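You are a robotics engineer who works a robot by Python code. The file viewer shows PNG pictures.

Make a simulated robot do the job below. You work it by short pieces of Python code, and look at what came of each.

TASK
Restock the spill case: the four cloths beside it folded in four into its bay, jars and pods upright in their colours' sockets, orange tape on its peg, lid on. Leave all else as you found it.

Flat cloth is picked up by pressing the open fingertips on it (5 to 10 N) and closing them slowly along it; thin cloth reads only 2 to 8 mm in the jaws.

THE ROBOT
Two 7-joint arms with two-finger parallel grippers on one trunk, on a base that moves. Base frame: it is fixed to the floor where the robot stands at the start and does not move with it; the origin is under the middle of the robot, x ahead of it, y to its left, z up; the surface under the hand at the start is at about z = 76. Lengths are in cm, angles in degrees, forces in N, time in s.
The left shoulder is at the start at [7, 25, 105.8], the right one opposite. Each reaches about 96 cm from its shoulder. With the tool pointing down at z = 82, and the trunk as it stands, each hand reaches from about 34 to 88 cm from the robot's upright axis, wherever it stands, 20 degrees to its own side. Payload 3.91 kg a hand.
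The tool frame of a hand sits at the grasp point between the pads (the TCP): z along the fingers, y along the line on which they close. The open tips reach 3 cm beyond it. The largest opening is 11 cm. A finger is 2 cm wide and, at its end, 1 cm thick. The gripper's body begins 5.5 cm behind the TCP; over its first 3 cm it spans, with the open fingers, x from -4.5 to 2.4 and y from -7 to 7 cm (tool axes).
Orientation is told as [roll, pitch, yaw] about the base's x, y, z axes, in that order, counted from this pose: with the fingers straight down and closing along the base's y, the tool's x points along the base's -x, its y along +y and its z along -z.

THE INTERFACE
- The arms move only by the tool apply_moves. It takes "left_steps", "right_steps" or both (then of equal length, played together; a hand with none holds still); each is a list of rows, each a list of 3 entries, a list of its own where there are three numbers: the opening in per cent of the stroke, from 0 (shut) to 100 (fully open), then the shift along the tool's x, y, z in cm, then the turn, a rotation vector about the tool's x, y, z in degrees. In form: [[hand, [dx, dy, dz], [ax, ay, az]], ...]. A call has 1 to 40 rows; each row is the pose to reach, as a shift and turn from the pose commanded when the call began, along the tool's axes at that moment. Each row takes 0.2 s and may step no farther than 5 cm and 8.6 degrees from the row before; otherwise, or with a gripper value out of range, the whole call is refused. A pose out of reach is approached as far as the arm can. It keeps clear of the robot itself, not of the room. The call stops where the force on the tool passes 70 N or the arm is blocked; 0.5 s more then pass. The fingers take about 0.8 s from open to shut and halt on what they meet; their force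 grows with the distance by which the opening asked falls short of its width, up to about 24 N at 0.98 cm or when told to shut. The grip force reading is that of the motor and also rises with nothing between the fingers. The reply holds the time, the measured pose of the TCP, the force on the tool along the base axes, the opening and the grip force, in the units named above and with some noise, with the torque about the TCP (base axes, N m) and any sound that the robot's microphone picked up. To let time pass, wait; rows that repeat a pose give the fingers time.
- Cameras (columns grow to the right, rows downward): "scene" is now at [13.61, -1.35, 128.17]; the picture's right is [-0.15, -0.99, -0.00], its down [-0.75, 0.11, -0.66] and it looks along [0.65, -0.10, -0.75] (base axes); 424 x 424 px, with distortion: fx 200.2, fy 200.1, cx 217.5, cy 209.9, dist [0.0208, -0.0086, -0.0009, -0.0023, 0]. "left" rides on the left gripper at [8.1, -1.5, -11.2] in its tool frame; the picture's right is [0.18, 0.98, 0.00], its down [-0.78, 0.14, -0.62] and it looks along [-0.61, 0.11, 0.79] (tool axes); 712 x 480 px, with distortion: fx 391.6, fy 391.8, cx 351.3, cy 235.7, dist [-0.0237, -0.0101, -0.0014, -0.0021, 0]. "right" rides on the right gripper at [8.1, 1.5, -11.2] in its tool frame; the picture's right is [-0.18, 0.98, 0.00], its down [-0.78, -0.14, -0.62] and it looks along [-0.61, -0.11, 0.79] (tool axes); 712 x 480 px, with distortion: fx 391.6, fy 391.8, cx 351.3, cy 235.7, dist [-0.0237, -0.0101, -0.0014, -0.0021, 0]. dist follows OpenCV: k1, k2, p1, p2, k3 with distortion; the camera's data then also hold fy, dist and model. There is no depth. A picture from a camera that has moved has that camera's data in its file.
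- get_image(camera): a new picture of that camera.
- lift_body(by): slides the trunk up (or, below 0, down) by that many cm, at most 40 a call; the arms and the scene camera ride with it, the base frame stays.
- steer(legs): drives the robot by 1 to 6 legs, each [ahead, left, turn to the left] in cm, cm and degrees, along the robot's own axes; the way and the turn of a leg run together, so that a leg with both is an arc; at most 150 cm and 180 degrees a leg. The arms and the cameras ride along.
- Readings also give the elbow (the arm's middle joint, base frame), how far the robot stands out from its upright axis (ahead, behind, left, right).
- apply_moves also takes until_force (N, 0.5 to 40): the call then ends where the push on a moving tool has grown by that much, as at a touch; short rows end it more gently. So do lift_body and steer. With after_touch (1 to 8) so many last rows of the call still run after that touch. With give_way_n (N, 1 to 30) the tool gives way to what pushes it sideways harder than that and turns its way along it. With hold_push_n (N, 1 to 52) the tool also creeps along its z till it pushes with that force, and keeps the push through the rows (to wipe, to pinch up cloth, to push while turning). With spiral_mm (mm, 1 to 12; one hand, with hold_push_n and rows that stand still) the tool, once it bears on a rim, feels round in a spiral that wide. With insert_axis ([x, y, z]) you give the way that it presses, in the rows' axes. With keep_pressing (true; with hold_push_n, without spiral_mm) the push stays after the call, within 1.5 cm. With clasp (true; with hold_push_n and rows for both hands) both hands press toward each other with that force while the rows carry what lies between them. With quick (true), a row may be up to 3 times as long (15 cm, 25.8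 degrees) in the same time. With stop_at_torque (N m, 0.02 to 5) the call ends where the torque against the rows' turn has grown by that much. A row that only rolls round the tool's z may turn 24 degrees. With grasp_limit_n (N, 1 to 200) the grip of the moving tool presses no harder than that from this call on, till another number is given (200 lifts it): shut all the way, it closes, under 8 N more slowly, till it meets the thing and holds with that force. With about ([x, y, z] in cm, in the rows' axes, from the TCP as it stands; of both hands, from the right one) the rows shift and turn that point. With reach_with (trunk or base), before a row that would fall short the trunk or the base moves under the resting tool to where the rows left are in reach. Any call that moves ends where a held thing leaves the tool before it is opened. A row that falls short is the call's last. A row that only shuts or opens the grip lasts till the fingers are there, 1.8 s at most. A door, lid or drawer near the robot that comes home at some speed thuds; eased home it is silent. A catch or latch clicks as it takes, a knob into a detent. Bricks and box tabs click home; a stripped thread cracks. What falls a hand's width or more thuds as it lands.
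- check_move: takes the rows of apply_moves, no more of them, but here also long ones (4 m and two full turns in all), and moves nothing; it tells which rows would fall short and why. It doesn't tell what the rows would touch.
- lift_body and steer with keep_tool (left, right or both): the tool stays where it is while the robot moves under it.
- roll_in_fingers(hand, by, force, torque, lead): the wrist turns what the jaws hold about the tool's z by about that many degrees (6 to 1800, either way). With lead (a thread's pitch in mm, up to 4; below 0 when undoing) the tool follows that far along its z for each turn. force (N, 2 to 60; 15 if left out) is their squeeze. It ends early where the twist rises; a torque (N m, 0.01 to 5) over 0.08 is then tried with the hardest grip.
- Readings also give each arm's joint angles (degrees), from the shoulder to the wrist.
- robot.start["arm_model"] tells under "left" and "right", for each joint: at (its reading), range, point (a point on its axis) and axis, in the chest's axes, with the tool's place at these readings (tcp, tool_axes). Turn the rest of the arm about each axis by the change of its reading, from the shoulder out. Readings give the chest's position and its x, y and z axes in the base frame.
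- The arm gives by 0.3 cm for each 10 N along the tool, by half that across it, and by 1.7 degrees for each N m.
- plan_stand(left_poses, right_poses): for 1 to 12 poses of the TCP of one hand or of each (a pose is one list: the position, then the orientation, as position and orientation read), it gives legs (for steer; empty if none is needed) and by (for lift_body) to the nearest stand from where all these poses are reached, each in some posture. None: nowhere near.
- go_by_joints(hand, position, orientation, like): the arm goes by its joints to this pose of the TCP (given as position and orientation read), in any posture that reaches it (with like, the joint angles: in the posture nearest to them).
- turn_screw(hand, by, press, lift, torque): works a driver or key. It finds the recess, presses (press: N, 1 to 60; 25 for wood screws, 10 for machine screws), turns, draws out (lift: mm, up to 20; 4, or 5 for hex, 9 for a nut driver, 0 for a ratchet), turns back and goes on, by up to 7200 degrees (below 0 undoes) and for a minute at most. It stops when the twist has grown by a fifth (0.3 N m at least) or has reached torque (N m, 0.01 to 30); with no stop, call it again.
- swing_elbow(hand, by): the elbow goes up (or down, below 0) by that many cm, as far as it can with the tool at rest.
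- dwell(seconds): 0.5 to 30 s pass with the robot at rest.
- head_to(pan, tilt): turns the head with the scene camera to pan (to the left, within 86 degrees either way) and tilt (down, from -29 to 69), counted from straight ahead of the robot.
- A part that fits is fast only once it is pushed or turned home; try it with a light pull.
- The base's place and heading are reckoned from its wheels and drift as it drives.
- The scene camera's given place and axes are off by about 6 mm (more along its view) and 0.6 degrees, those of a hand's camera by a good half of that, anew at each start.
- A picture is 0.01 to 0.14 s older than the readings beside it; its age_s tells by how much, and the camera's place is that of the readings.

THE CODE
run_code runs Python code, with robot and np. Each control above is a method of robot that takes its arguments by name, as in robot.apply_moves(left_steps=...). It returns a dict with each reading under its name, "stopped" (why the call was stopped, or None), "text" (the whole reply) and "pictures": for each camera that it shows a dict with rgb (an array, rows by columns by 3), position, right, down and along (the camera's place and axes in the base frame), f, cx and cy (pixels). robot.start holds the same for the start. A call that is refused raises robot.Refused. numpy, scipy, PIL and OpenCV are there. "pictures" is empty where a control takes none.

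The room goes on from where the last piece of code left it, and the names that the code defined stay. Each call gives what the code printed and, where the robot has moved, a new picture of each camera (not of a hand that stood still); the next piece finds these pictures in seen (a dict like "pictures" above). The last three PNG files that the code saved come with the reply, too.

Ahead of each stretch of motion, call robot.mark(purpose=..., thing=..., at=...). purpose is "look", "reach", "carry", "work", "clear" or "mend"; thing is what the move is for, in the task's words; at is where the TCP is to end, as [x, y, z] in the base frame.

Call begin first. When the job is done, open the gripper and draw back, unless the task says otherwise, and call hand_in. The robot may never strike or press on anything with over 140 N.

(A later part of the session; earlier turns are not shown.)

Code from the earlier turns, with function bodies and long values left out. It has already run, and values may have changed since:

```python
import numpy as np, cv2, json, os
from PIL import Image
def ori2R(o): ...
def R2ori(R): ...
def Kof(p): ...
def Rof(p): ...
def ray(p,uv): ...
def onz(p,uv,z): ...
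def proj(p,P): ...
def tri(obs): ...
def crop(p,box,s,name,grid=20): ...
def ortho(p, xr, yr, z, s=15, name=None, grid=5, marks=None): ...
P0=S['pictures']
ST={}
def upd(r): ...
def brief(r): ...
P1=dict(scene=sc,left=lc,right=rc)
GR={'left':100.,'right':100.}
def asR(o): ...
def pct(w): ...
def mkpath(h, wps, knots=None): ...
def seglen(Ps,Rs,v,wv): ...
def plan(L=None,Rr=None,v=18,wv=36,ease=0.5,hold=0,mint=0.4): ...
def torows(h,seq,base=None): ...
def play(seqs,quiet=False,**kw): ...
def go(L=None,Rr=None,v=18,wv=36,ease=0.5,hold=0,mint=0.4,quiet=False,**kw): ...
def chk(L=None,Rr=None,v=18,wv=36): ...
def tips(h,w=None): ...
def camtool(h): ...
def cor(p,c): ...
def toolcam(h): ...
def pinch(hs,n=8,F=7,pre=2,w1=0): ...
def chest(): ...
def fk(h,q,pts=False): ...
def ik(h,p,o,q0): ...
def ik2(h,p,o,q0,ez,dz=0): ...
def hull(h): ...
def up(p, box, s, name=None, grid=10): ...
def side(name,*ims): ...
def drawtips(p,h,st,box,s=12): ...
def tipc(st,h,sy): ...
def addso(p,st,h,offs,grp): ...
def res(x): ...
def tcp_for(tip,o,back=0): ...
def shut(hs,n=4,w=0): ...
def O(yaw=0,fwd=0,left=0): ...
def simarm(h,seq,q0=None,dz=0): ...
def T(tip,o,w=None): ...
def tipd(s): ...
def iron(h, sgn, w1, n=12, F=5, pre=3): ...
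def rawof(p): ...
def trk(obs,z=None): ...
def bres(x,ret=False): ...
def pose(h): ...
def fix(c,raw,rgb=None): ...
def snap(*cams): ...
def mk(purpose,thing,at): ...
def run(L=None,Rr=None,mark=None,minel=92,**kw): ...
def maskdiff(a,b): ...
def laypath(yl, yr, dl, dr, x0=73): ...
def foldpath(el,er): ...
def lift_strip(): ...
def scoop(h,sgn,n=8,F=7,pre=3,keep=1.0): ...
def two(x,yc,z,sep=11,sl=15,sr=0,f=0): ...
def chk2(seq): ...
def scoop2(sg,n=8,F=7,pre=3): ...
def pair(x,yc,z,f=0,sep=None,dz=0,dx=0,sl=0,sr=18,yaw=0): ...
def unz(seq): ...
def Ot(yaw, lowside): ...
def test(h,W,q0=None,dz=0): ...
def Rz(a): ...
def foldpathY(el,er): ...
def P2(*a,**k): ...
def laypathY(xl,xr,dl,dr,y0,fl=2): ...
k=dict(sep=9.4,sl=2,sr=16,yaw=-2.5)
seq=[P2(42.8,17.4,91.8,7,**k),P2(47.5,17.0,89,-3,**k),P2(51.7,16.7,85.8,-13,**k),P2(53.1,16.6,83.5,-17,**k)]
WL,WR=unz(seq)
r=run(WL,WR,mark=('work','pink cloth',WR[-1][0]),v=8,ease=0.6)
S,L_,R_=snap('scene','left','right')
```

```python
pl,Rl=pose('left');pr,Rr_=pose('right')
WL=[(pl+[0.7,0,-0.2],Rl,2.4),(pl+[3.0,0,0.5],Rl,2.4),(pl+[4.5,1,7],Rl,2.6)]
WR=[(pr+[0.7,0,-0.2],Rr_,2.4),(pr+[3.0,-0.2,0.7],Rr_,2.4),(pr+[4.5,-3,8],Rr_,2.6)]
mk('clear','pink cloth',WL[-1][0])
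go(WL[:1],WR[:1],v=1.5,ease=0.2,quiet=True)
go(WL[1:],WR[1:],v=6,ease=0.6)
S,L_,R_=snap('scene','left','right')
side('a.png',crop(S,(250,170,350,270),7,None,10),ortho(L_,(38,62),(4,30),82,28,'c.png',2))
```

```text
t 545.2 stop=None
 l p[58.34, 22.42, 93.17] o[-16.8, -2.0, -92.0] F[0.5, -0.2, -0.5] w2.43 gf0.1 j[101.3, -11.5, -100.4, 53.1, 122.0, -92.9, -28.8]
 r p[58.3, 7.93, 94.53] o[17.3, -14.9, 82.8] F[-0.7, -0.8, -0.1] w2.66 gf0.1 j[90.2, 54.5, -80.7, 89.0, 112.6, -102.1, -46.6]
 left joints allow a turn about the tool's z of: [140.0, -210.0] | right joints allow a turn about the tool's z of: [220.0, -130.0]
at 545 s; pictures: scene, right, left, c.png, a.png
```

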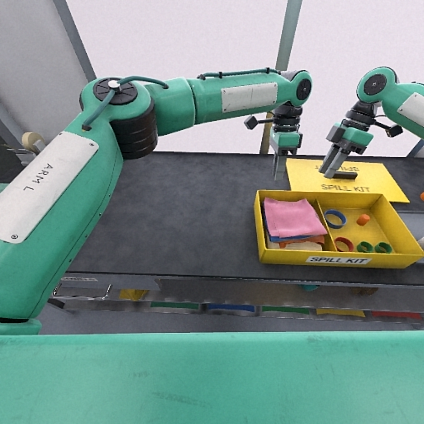

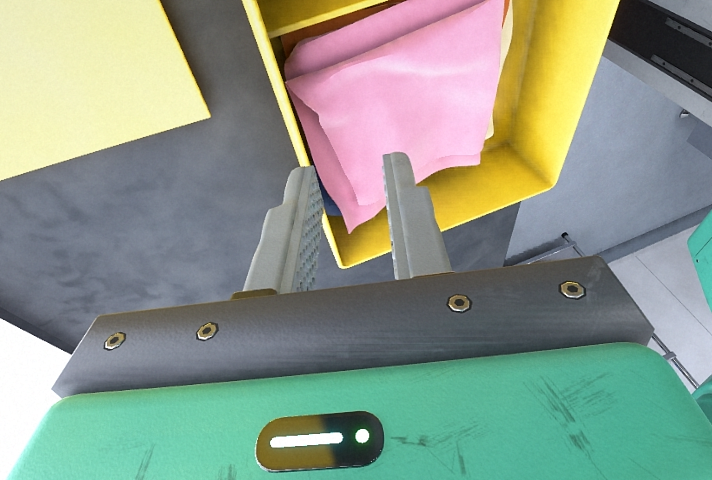

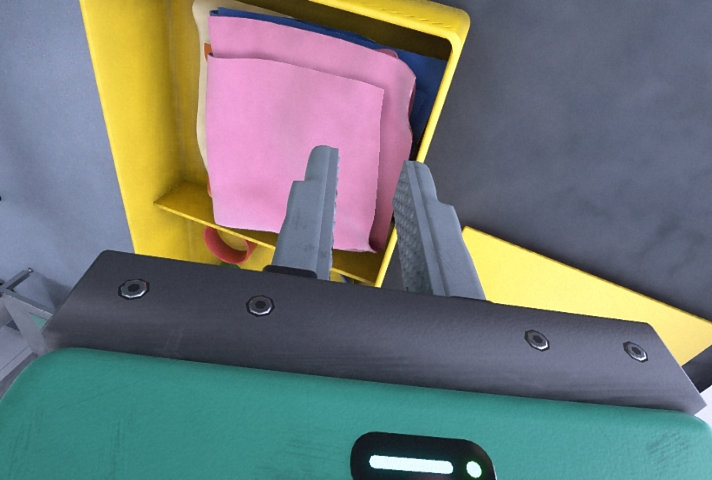

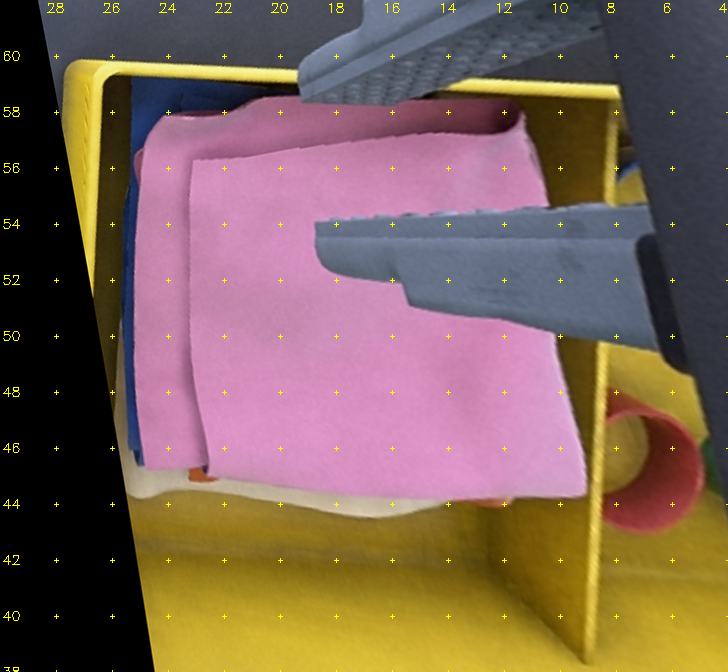

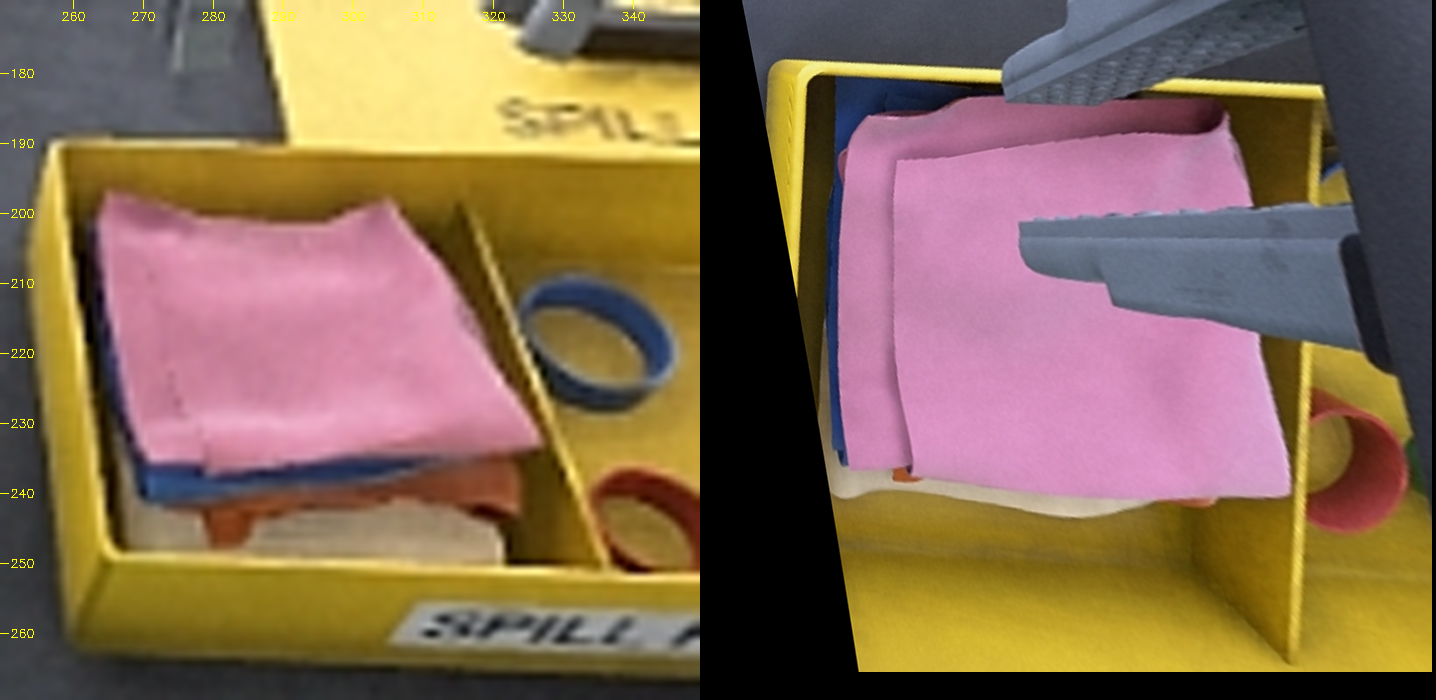

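```python
for a,b in [((305,198),(377,250)),((326.5,233),(215,222)),((265,197),(396,52)),((270,236),(210,12))]:
    print(tri([(S,a),(L_,b)]))
print(type(P0),P0.keys() if isinstance(P0,dict) else None, P1.keys() if isinstance(P1,dict) else None)
S0=fix('scene',robot.start['pictures']['scene']);R0s=fix('right',robot.start['pictures']['right']);L0s=fix('left',robot.start['pictures']['left'])
print(S0['position'],R0s['position'],L0s['position'])
crop(S0,(130,130,400,300),5.5,'a.png',20)
side('b.png',crop(R0s,(0,0,712,480),1.2,None,50),crop(L0s,(0,0,712,480),1,None,50))
```

```text
(array([57.94, 10.66, 81.  ]), [0.05354599165109511, 0.053545991651097684])
(array([43.97,  8.76, 81.46]), [0.06377720976741087, 0.0637772097674201])
(array([56.67, 24.88, 82.96]), [0.5031718900340504, 0.5031718900340502])
(array([44.06, 24.51, 79.98]), [0.03924475599872655, 0.039244755998736405])
<class 'dict'> dict_keys(['scene', 'right', 'left']) dict_keys(['scene', 'left', 'right'])
[ 12.87  -1.28 128.91] [ 35.86 -36.16 107.08] [ 60.44  12.65 114.16]
at 545 s; pictures: a.png, b.png
```

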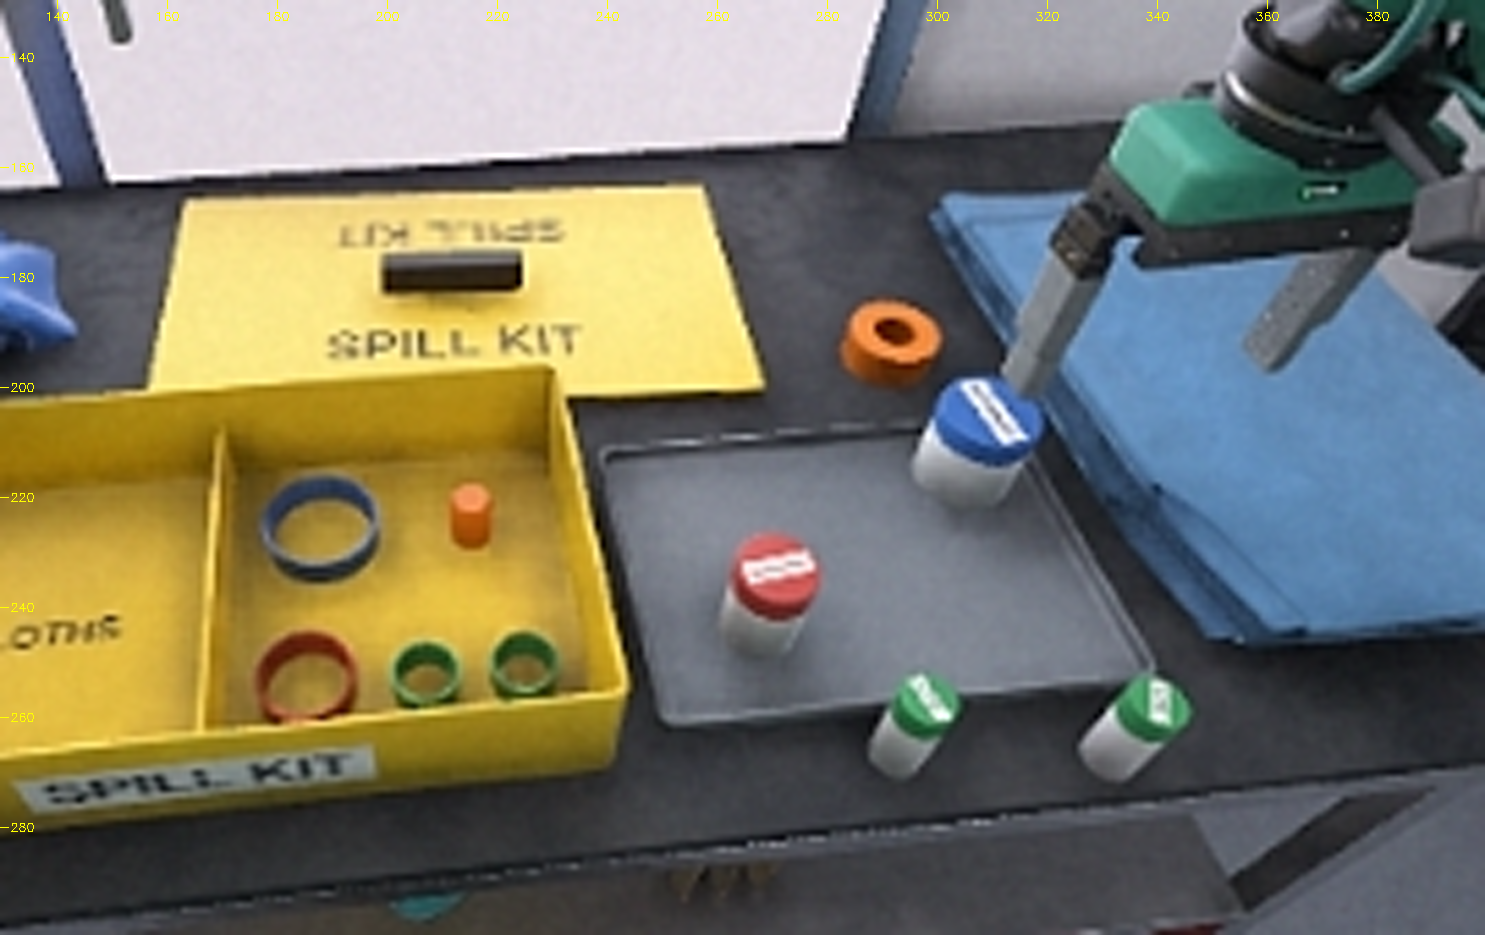

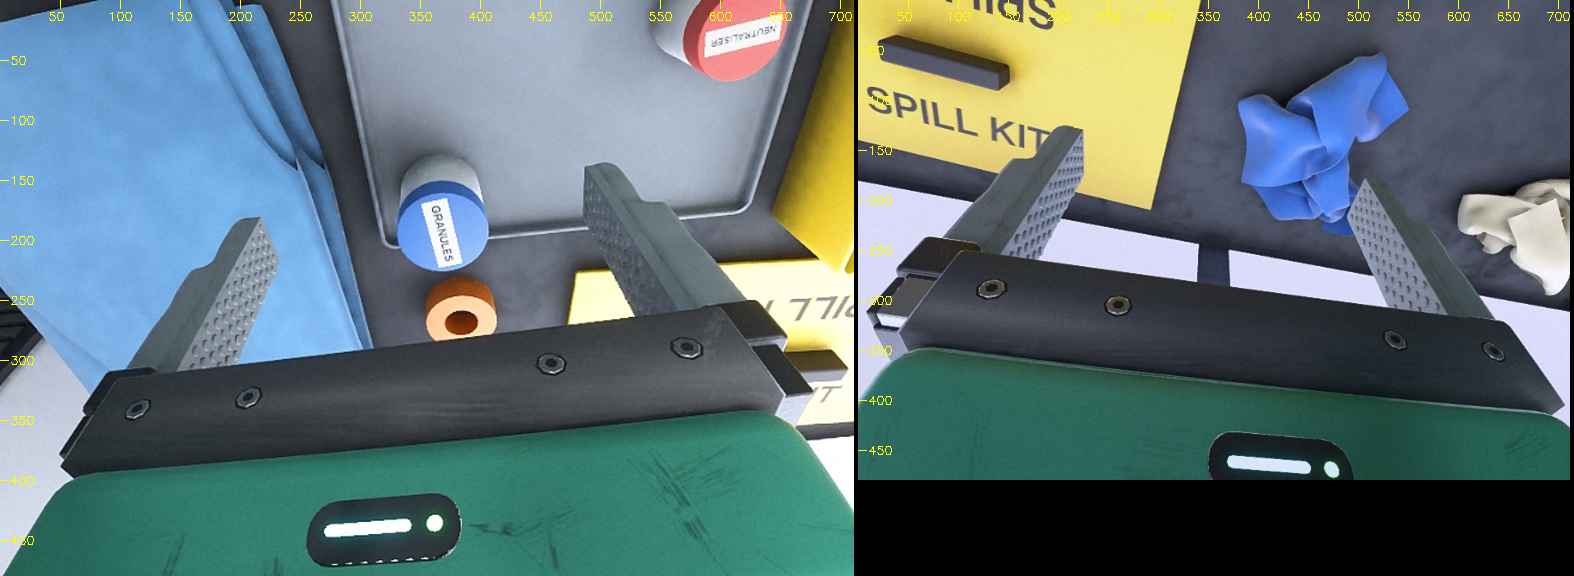

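```python
WL=[([57,40,100],O(-90,-5,-8),3),([53.5,66,101],O(-90,0,-18),3)]
WR=[([52,9,103],O(60,0,0),7)]
r=run(WL,WR,mark=('clear','cloths',WL[-1][0]),v=22,ease=0.7)
if r:
    mk('reach','jars',[48.3,-23.6,103])
    r=upd(robot.steer(legs=[[-3.6,-32.6,0]]));brief(r);print(ST['robot x, y, heading'])
    r=upd(robot.head_to(pan=-18,tilt=55))
    S,L_,R_=snap('scene','left','right')
```

```text
rows 16 every row is in reach
left end q [112.  59. -98. 108. 116. -83. -41.] min elbow z 113.4
right end q [ 103.   58.  -81.  109.  103. -106.   -8.] min elbow z 106.2
t 549.5 stop=None
 l p[53.14, 66.04, 100.63] o[-0.1, -18.1, -89.9] F[0.1, -0.3, -0.2] w3.01 gf0.0 j[112.0, 59.7, -98.2, 109.4, 115.6, -82.6, -39.9]
 r p[52.23, 8.96, 103.13] o[-0.1, 0.0, 60.1] F[-0.4, -0.8, -0.4] w7.10 gf0.1 j[102.7, 58.6, -81.0, 108.7, 102.8, -106.3, -7.9]
 left joints allow a turn about the tool's z of: [130.0, -230.0] | right joints allow a turn about the tool's z of: [180.0, -160.0]
t 552.0 stop=None
 l p[49.36, 33.52, 100.65] o[-0.1, -18.1, -89.9] F[0.4, -0.5, -0.6] w3.01 gf0.0 j[112.0, 59.6, -98.2, 109.4, 115.6, -82.5, -39.9]
 r p[48.39, -23.57, 103.16] o[-0.1, 0.0, 60.0] F[-0.4, -0.8, -0.2] w7.10 gf0.0 j[102.7, 58.6, -81.0, 108.7, 102.8, -106.3, -7.9]
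[-3.98, 8.37, -0.4]
at 553 s; pictures: scene, right, left
```

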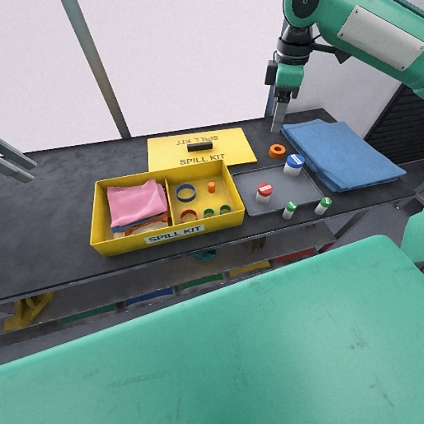

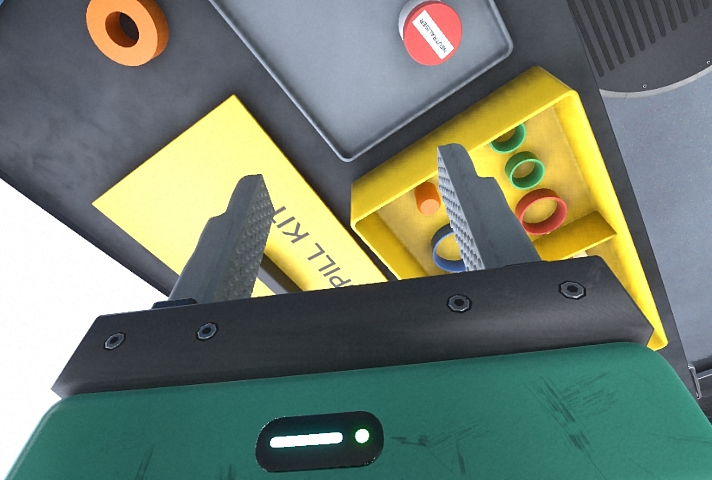

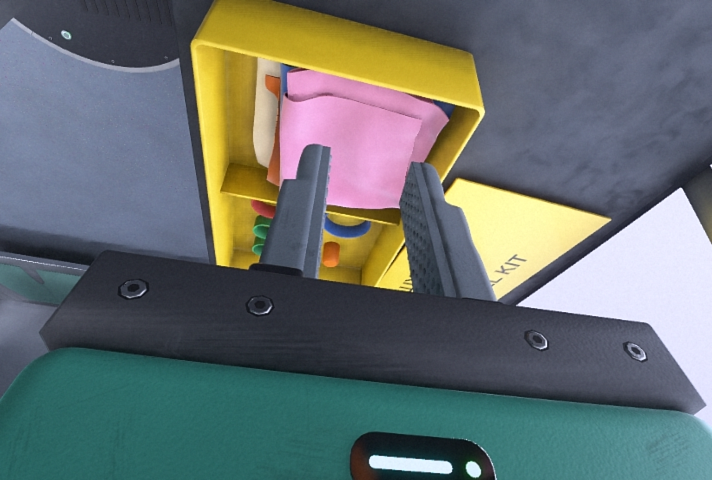

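```python
def avg(cam,n=5):
    ps=[snap(cam) for _ in range(n)];q=dict(ps[-1]);q['rgb']=np.mean([p['rgb'].astype(float) for p in ps],0).round().astype('uint8');return q
S=avg('scene',8);R_=avg('right',3);L_=avg('left',3)
S1,R1,L1=S,R_,L_
crop(S,(165,130,345,230),8.5,'a.png',10)
side('b.png',crop(R_,(330,0,680,360),2.6,None,20),crop(R_,(70,0,260,130),3.4,None,20))
```

```text
at 553 s; pictures: a.png, b.png
```

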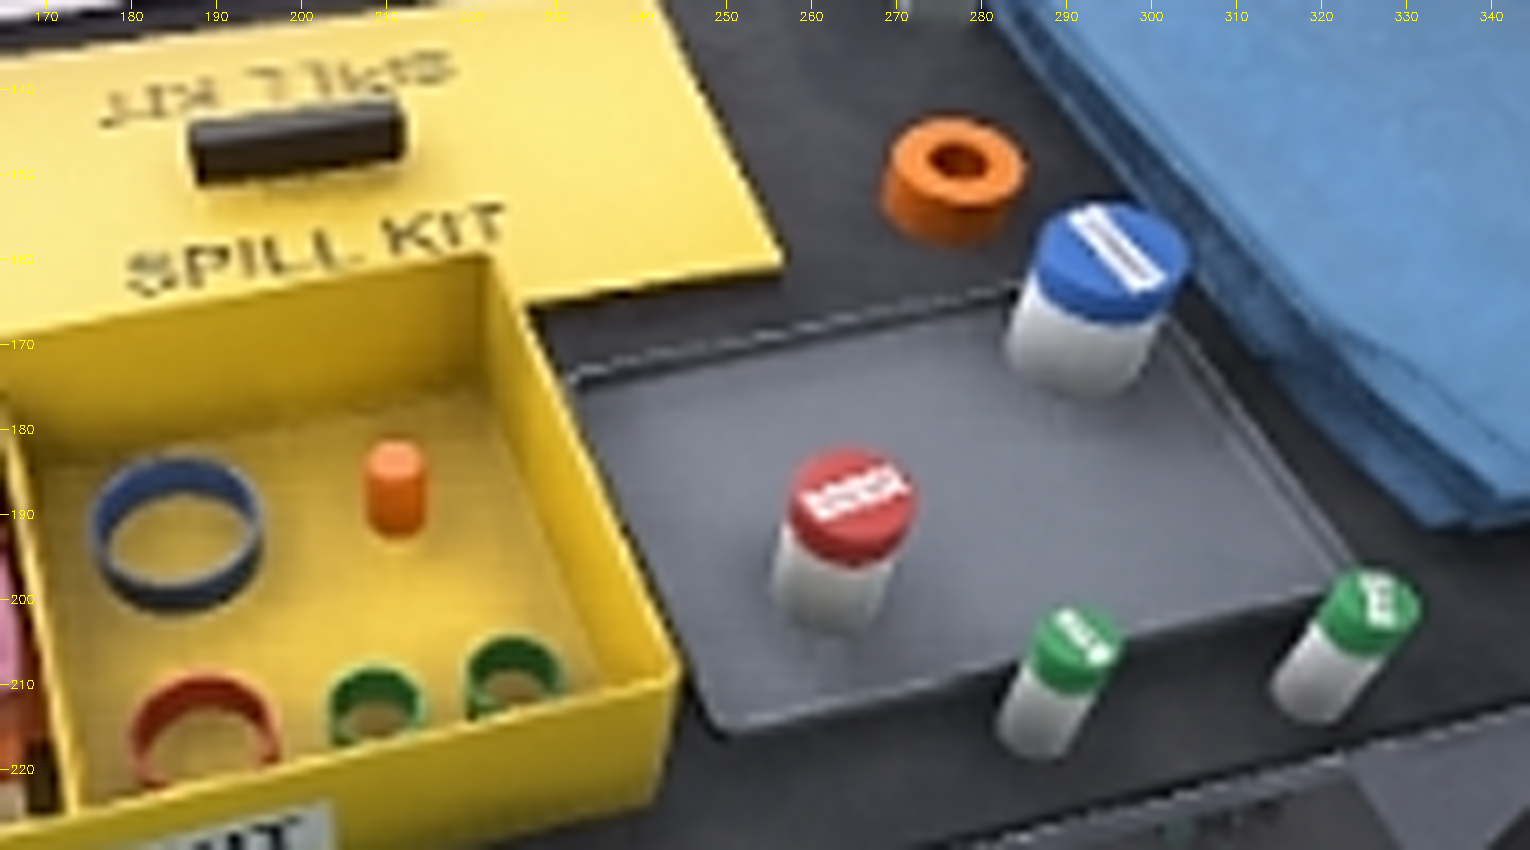

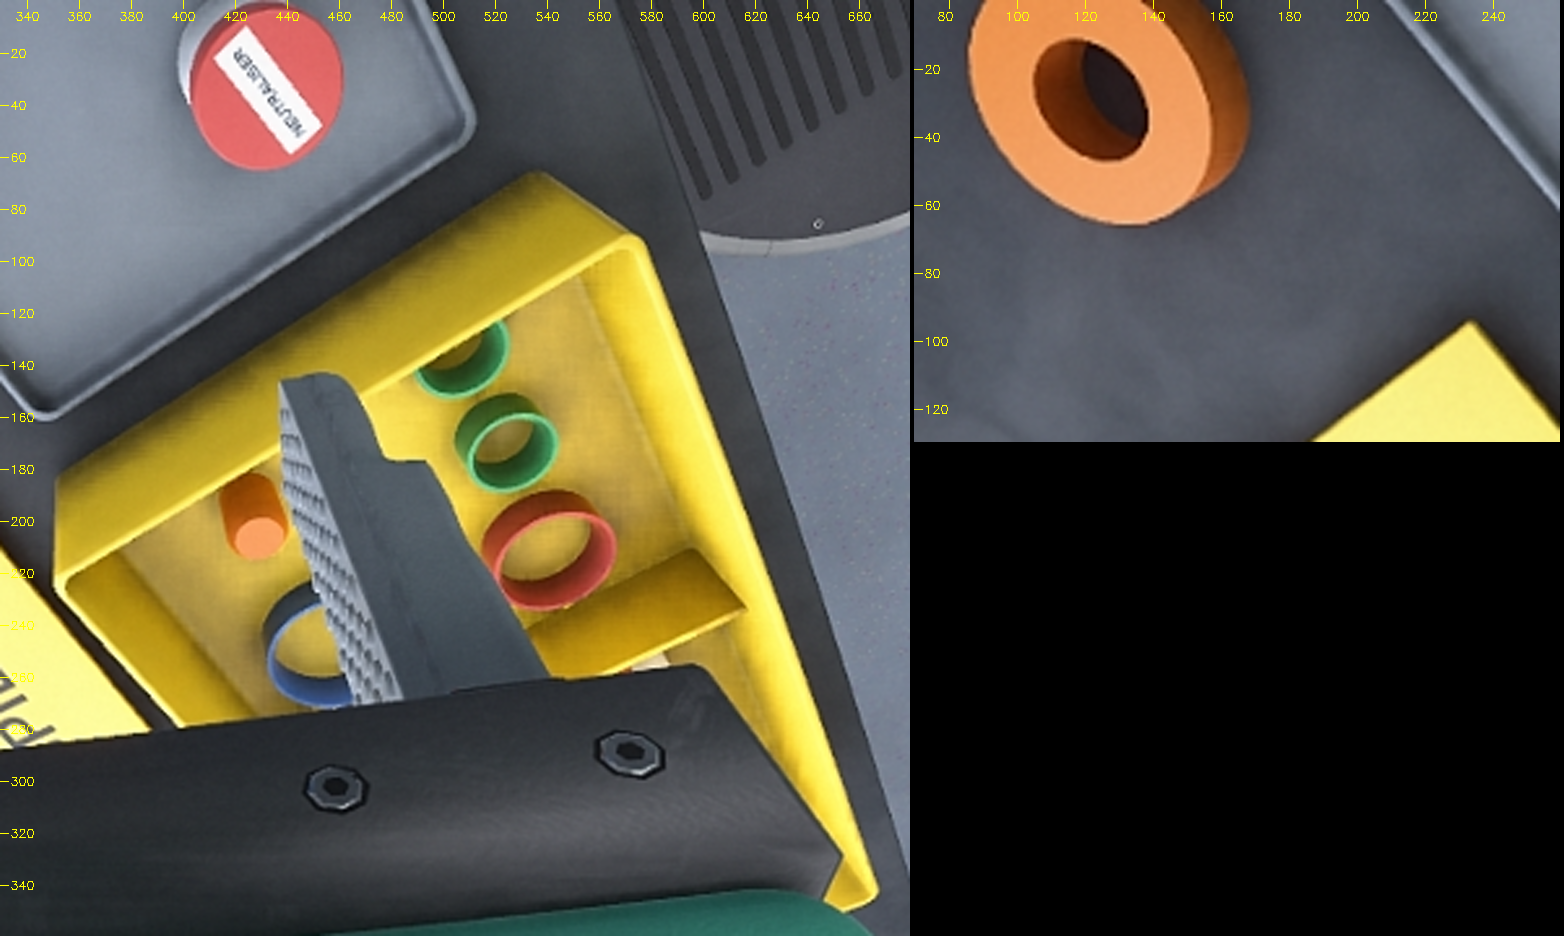

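```python
for n,a,b in [('redjar',(264.8,187.6),(432.5,34)),('tape',(277.2,148.3),(121.5,29)),('peg',(211.2,183.5),(429.5,206.5)),('g1',(208.7,213.2),(526.5,173.5)),('rs',(188.8,216.5),(542.3,214)),('lidc',(256.5,160.5),(233.5,94)),('caseNR',(244.5,207.5),(575.5,91.5)),('caseFR',(222.3,159.3),(350.5,224))]:
    X,e=tri([(S,a),(R_,b)]);print(n,X,np.round(e,2))
def circ(c,r,n=48):
    t=np.linspace(0,2*np.pi,n);return np.c_[c[0]+r*np.cos(t),c[1]+r*np.sin(t),np.full(n,c[2])]
def over(p,box,s,curves,name=None,grid=20,flip=False):
    c=crop(p,box,s,None,grid if not flip else 0);x0,y0=max(int(box[0]),0),max(int(box[1]),0)
    for P in curves:
        uv=(np.atleast_2d(proj(p,np.array(P,float)))-[x0,y0]+.5)*s
        cv2.polylines(c,[(uv*16).round().astype(np.int32)],False,(0,255,255),1,cv2.LINE_AA,4)
    if flip:c=np.ascontiguousarray(c[::-1,::-1])
    if name: Image.fromarray(c).save(name)
    return c
for n,uv,z in [('bluejar',(295.6,158.8),82.6),('pod1',(291.8,204.5),82.4),('pod2',(326.3,200.2),82.4),('bs',(185.2,191.3),78.3),('g2',(225.2,209.4),78.6)]:
    print(n,onz(S,uv,z))
```

```text
redjar [ 42.1  -21.4   82.15] [0.08 0.08]
tape [ 61.79 -37.43  78.26] [0.08 0.08]
peg [51.26 -6.91 79.59] [0. 0.]
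g1 [41.43 -2.86 77.92] [0.07 0.07]
rs [42.22  3.17 77.88] [0.08 0.08]
lidc [ 59.41 -27.7   76.78] [0.09 0.09]
caseNR [ 35.8  -11.65  84.29] [0.08 0.08]
caseFR [ 57.27 -12.72  83.42] [0.15 0.15]
bluejar [ 50.25 -36.93  82.6 ]
pod1 [ 33.69 -25.68  82.4 ]
pod2 [ 31.85 -36.03  82.4 ]
bs [51.81  1.86 78.3 ]
g2 [40.65 -7.97 78.6 ]
at 553 s; pictures: none, as the robot has not moved
```

```python
oJ=O(88)
WR=[T([42.3,-21.6,87],oJ,6.2)]
r=run(None,WR,mark=('reach','red jar',[42.1,-21.4,82.5]),v=16,ease=0.6)
R_=avg('right',2);R2=R_
over(R_,(250,20,470,240),4,[circ([42.1,-21.4,82.15],2.05),circ([42.1,-21.4,76.4],2.0)],'a.png');
```

```text
rows 7 every row is in reach
right end q [ 91.  65. -86. 124.  93. -94. -29.] min elbow z 106.6
t 555.2 stop=None
 l p[49.37, 33.58, 100.62] o[-0.1, -18.1, -89.9] F[0.1, -0.5, -0.4] w3.01 gf0.0 j[112.1, 59.6, -98.1, 109.3, 115.7, -82.7, -39.9]
 r p[42.48, -21.59, 90.22] o[-0.1, 0.1, 87.9] F[-0.5, -1.3, 0.0] w6.34 gf0.0 j[91.7, 64.7, -86.3, 124.5, 93.3, -93.9, -28.4]
 right joints allow a turn about the tool's z of: [200.0, -140.0]
at 555 s; pictures: scene, right, a.png
```

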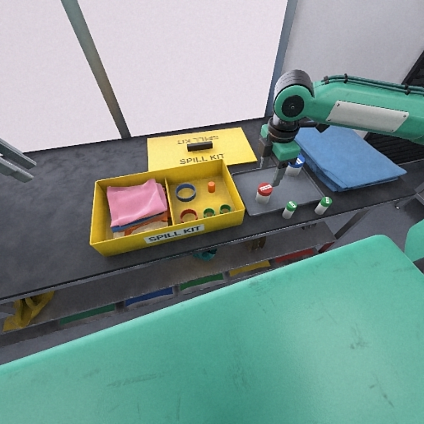

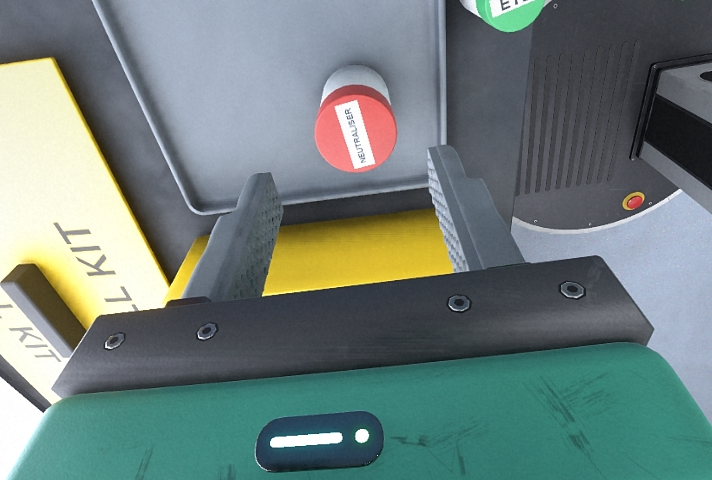

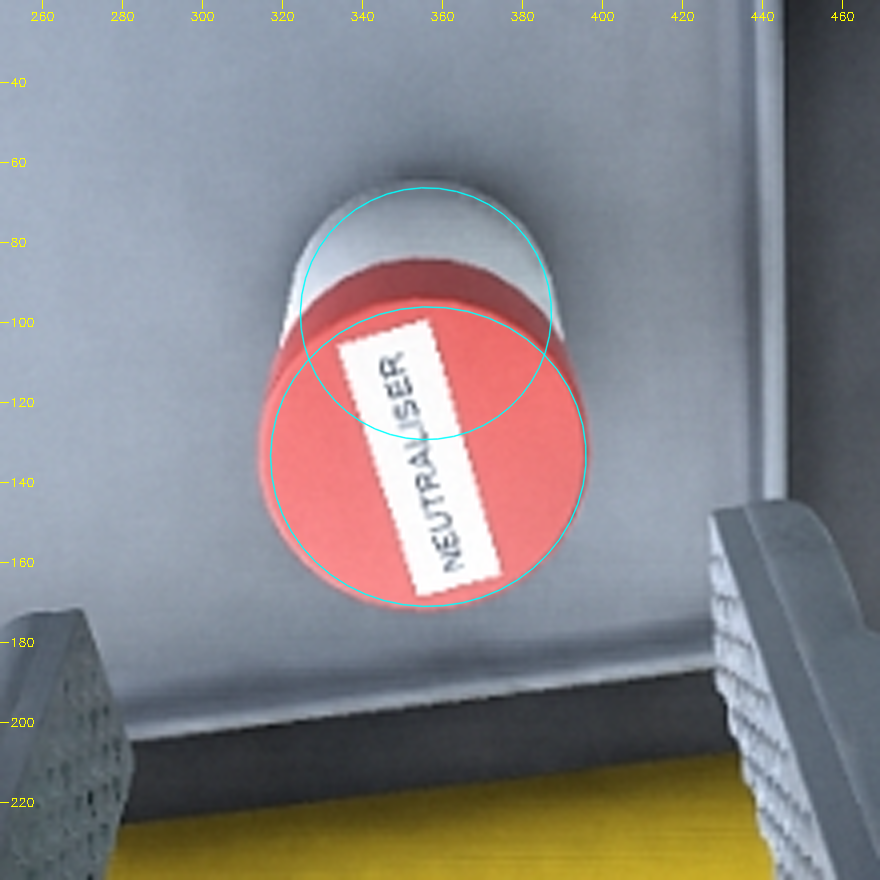

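```python
def gr(h,w0,w1,n=5):
    rows=[[pct(w),[0,0,0],[0,0,0]] for w in np.linspace(w0,w1,n+1)[1:]]
    GR[h]=pct(w1);r=upd(robot.apply_moves(**{h+'_steps':rows}));brief(r);return r
mk('reach','red jar',[42.15,-21.44,82.3])
r=go(None,[T([42.15,-21.44,79.3],oJ,5.6)],v=10,ease=0.5,quiet=True)
r=gr('right',5.6,2.9,3)
R3=snap('right');print(tips('right').mean(0))
if 3.7<ST['right_grip_width']<4.5:
    WR=[T([42.15,-21,85],oJ,2.9),T([42.2,-16,89.5],oJ,2.9),T([42.2,-2,89.5],oJ,2.9),T([42.2,3.0,86],oJ,2.9),T([42.22,3.17,82.2],oJ,2.9)]
    r=run(None,WR,mark=('carry','red jar',[42.22,3.17,82.3]),v=16,ease=0.7)
    R_=avg('right',2);L_=avg('left',2);S=avg('scene',3)
    t=tips('right').mean(0);print(t)
    over(R_,(250,20,470,240),4,[circ([42.22,3.17,77.9],2.55),circ([t[0],t[1],t[2]-2.9],2.1)],'a.png')
```

```text
t 558.2 stop=None
 l p[49.37, 33.59, 100.61] o[-0.1, -18.1, -89.9] F[0.0, -0.4, -0.4] w3.01 gf0.0 j[112.1, 59.6, -98.1, 109.3, 115.7, -82.7, -39.9]
 r p[42.29, -21.47, 82.56] o[0.1, -0.2, 87.9] F[-0.6, -0.8, 0.1] w4.16 gf23.0 j[83.5, 64.7, -89.7, 124.5, 84.5, -86.7, -28.3]
 right joints allow a turn about the tool's z of: [200.0, -140.0]
[ 42.11 -21.45  79.32]
rows 13 every row is in reach
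right end q [ 88.  28. -90. 116.  87. -90.   0.] min elbow z 104.1
t 562.2 stop=None
 l p[49.39, 33.67, 100.58] o[-0.1, -18.2, -89.9] F[0.1, -0.5, -0.4] w3.01 gf0.1 j[112.1, 59.6, -98.1, 109.4, 115.7, -82.6, -39.9]
 r p[42.35, 3.15, 85.4] o[0.2, 0.2, 88.4] F[-0.5, -0.9, -0.6] w4.16 gf23.8 j[88.2, 27.5, -90.5, 116.7, 88.0, -89.7, 0.5]
 right joints allow a turn about the tool's z of: [170.0, -170.0]
[42.17  3.14 82.16]
at 562 s; pictures: scene, right, a.png
```

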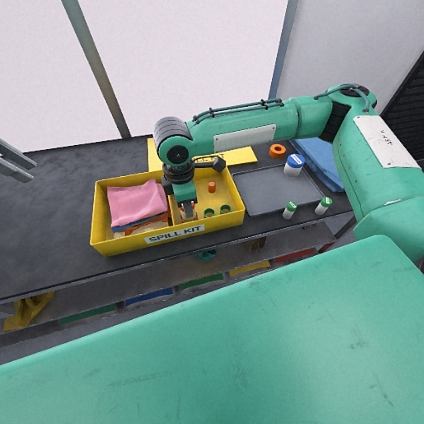

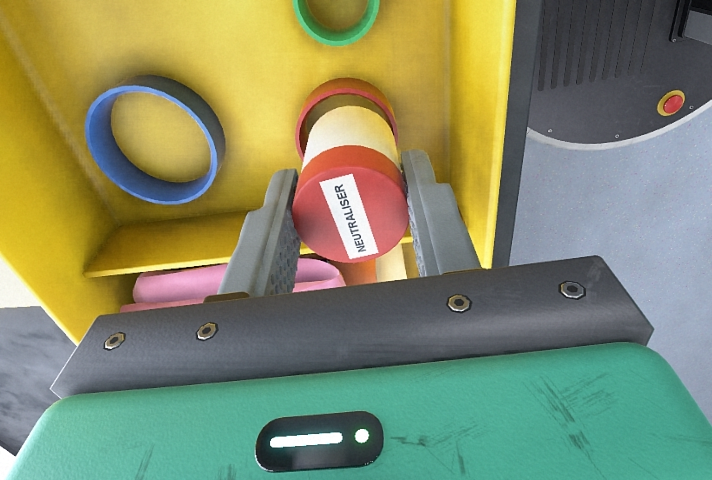

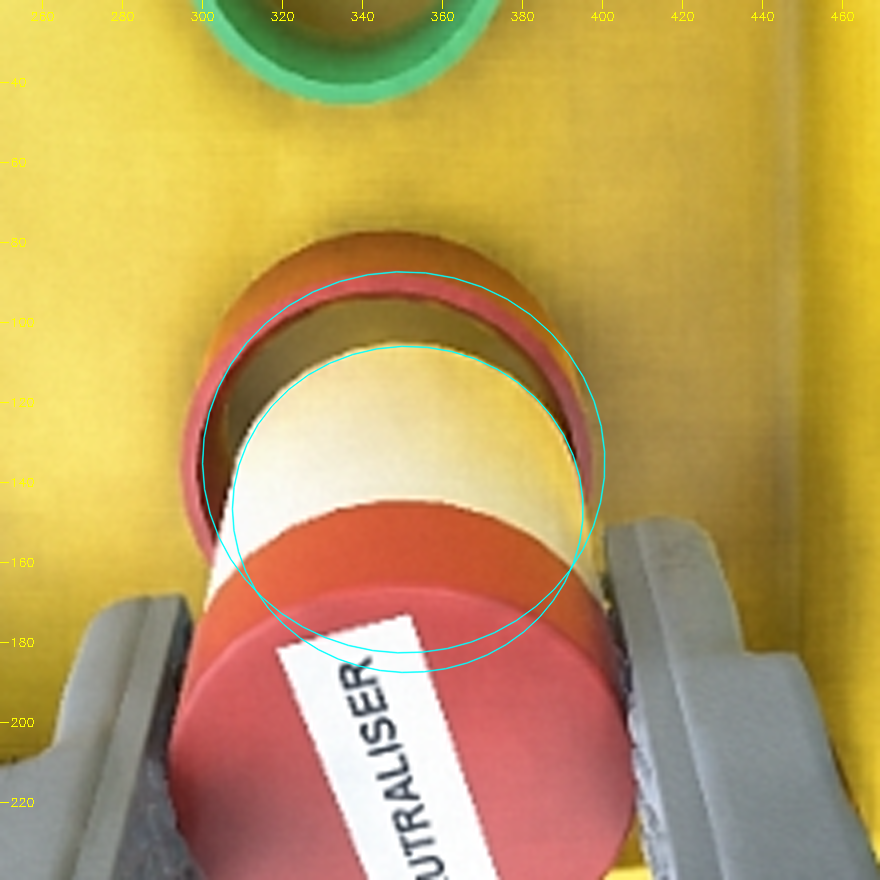

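```python
from scipy.optimize import minimize
from scipy.ndimage import map_coordinates, gaussian_filter
def fitc(views,x0,ring=None,fixz=False,fixr=False,n=90):
    # views: (pic, a0, a1) arcs in degrees; circle (cx,cy,z,r); ring: wall thickness -> both edges
    ims=[[gaussian_filter(v[0]['rgb'][...,c].astype(float),0.8) for c in range(3)] for v in views]
    def sc(x):
        s=0
        for (p,a0,a1),im in zip(views,ims):
            t=np.radians(np.linspace(a0,a1,n))
            for r in ([x[3]] if not ring else [x[3],x[3]-ring]):
                f=lambda rr: proj(p,np.c_[x[0]+rr*np.cos(t),x[1]+rr*np.sin(t),np.full(n,x[2])])
                u=f(r);d=f(r+.05)-u;d/=np.linalg.norm(d,axis=1)[:,None]
                g=sum((map_coordinates(c,(u+d)[:,::-1].T,order=1,mode='nearest')-map_coordinates(c,(u-d)[:,::-1].T,order=1,mode='nearest'))**2 for c in im)
                s+=np.mean(g**0.25)
        return -s
    x0=np.array(x0,float);free=[0,1]+([] if fixz else [2])+([] if fixr else [3])
    def full(v): x=x0.copy();x[free]=v;return x
    best=None;rng=np.random.default_rng(0)
    for k in range(10):
        v=x0[free]+(rng.normal(0,.1,len(free)) if k else 0)
        o=minimize(lambda v:sc(full(v)),v,method='Nelder-Mead',options=dict(initial_simplex=np.vstack([v,v+.08*np.eye(len(free))]),xatol=.003,fatol=1e-3))
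        if best is None or o.fun<best.fun: best=o
    return full(best.x).round(2)
R4=R_
rs=fitc([(R4,-200,20),(R1,-180,50)],[42.42,3.2,77.9,2.6],ring=0.25);print('red',rs)
bs=fitc([(R4,-180,180),(R1,-60,60)],[51.9,2.0,77.9,3.1],ring=0.25);print('blue',bs)
g1=fitc([(R4,10,170),(R1,-180,180)],[41.6,-2.85,77.9,1.85],ring=0.25);print('g1',g1)
cv=[circ(c,r) for c in (rs,bs,g1) for r in (c[3],c[3]-.25)]
side('a.png',over(R4,(70,0,420,220),3,cv),over(R1,(410,110,580,280),4,cv))
```

```text
red [42.38  2.94 78.51  2.56]
blue [52.41  1.72 78.    3.31]
g1 [41.56 -3.05 78.41  1.8 ]
at 562 s; pictures: a.png
```

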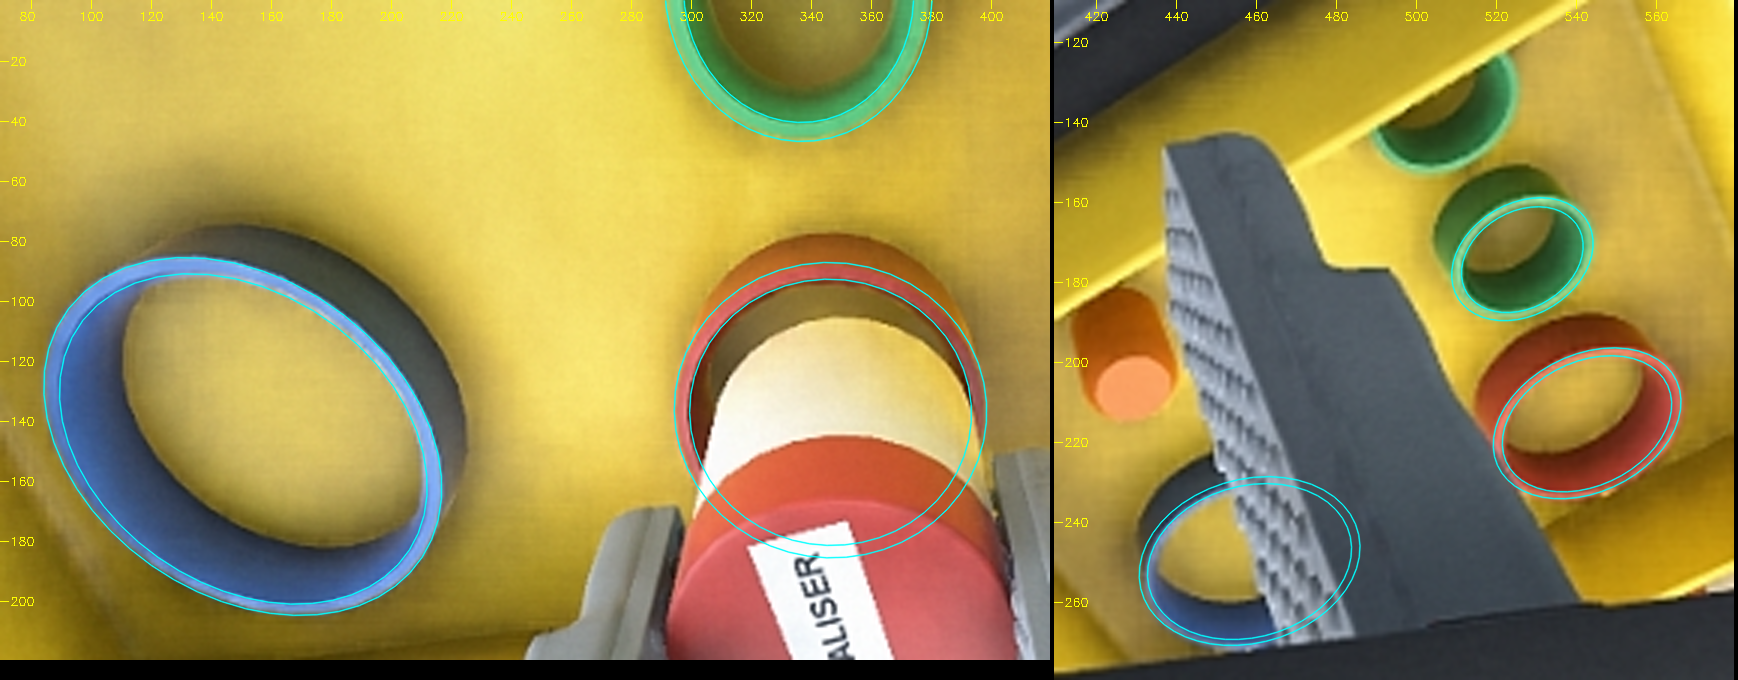

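```python
WR=[T([42.39,3.0,81.6],oJ,2.9),T([42.39,3.0,79.0],oJ,2.9)]
mk('carry','red jar',[42.39,3.0,82.3])
r=go(None,WR,v=3,ease=0.3,until_force=4)
print(tips('right').mean(0))
R_=snap('right');crop(R_,(250,60,470,280),3.5,'a.png');
```

```text
t 564.4 stop=stopped in row 7 (right hand): the force on the tool changed by as much as was asked; the commanded pose now lies on the row's line, as far along as the tool got
 l p[49.39, 33.68, 100.57] o[-0.1, -18.2, -89.9] F[0.0, -0.5, -0.4] w3.01 gf0.1 j[112.1, 59.6, -98.1, 109.4, 115.7, -82.6, -39.9]
 r p[42.61, 3.04, 82.59] o[-0.3, -0.1, 87.9] F[-0.6, 0.8, -0.8] w4.16 gf23.7 j[85.6, 27.7, -92.2, 116.4, 84.1, -87.7, 0.6]
 right joints allow a turn about the tool's z of: [170.0, -170.0] | stopped in row 7 (right hand): the force on the tool changed by as much as was asked; the commanded pose now lies on the row's line, as far along as the tool got
[42.45  3.05 79.35]
at 564 s; pictures: scene, right, a.png
```

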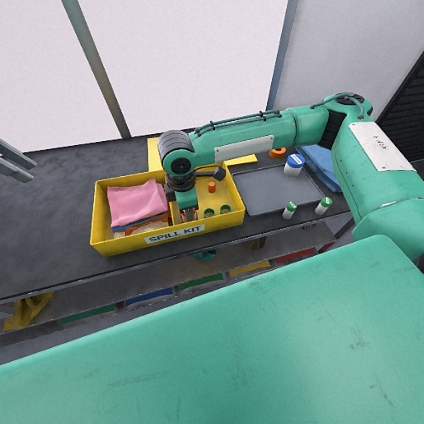

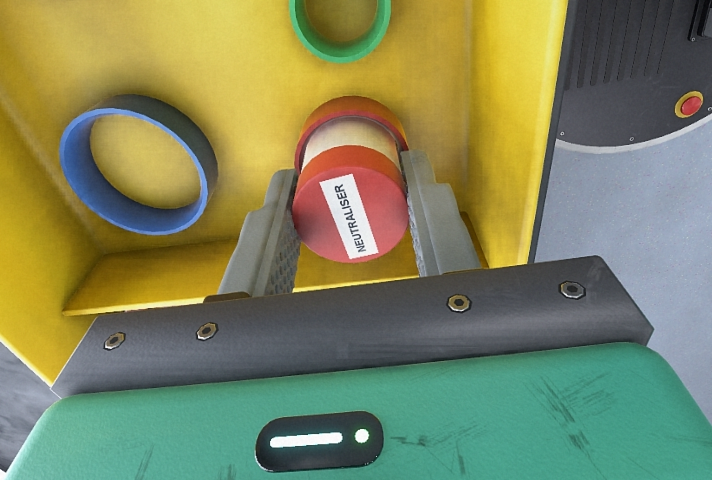

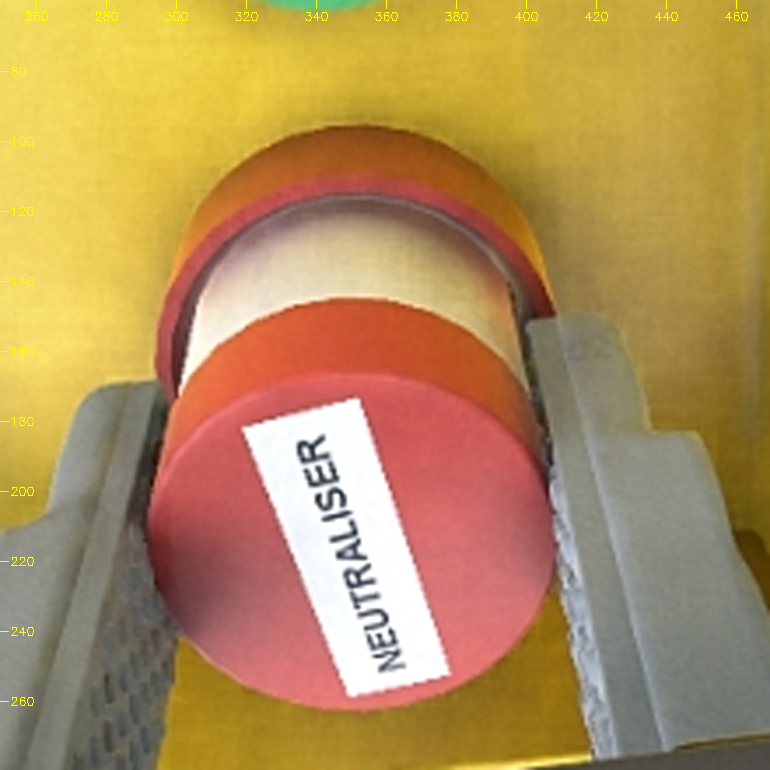

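```python
t=tips('right').mean(0)
mk('clear','red jar',[t[0],t[1],91])
gr('right',4.2,5.3,2)
oB=O(45)
WR=[T([t[0],t[1],84.5],oJ,5.3),T([43.5,-3,89.5],O(83),5.8),T([48.5,-28,90],O(55),7.4),T([50.3,-36.9,87],oB,7.6)]
r=run(None,WR,mark=('reach','blue jar',[50.3,-36.9,82.5]),v=20,ease=0.6)
R_=avg('right',2);R5=R_
bj=fitc([(R5,-180,180),(R0s,-180,180)],[50.25,-36.93,82.3,2.75]);print(bj)
over(R_,(250,20,470,240),4,[circ(bj,bj[3]),circ([bj[0],bj[1],76.4],bj[3])],'a.png');
```

```text
t 565.9 stop=None
 l p[49.39, 33.68, 100.58] o[-0.1, -18.2, -89.9] F[0.0, -0.4, -0.5] w3.01 gf0.1 j[112.1, 59.6, -98.1, 109.4, 115.7, -82.6, -39.9]
 r p[42.6, 3.04, 82.56] o[-0.2, -0.1, 87.8] F[-0.2, 0.2, 0.0] w5.34 gf0.0 j[85.6, 27.7, -92.2, 116.3, 84.2, -87.8, 0.6]
 right joints allow a turn about the tool's z of: [170.0, -170.0]
rows 16 every row is in reach
right end q [ 91.  71. -87. 102.  91. -94. -14.] min elbow z 103.6
t 570.1 stop=None
 l p[49.39, 33.57, 100.64] o[-0.1, -18.1, -89.9] F[0.2, -0.2, -0.3] w3.01 gf0.0 j[112.1, 59.6, -98.2, 109.3, 115.6, -82.6, -39.9]
 r p[50.39, -36.94, 90.31] o[0.1, 0.1, 45.0] F[0.3, 0.2, -0.1] w7.55 gf0.0 j[90.9, 71.4, -86.1, 102.9, 91.3, -94.5, -13.8]
 right joints allow a turn about the tool's z of: [180.0, -150.0]
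[ 50.98 -37.55  82.26   2.79]
at 570 s; pictures: scene, right, a.png
```

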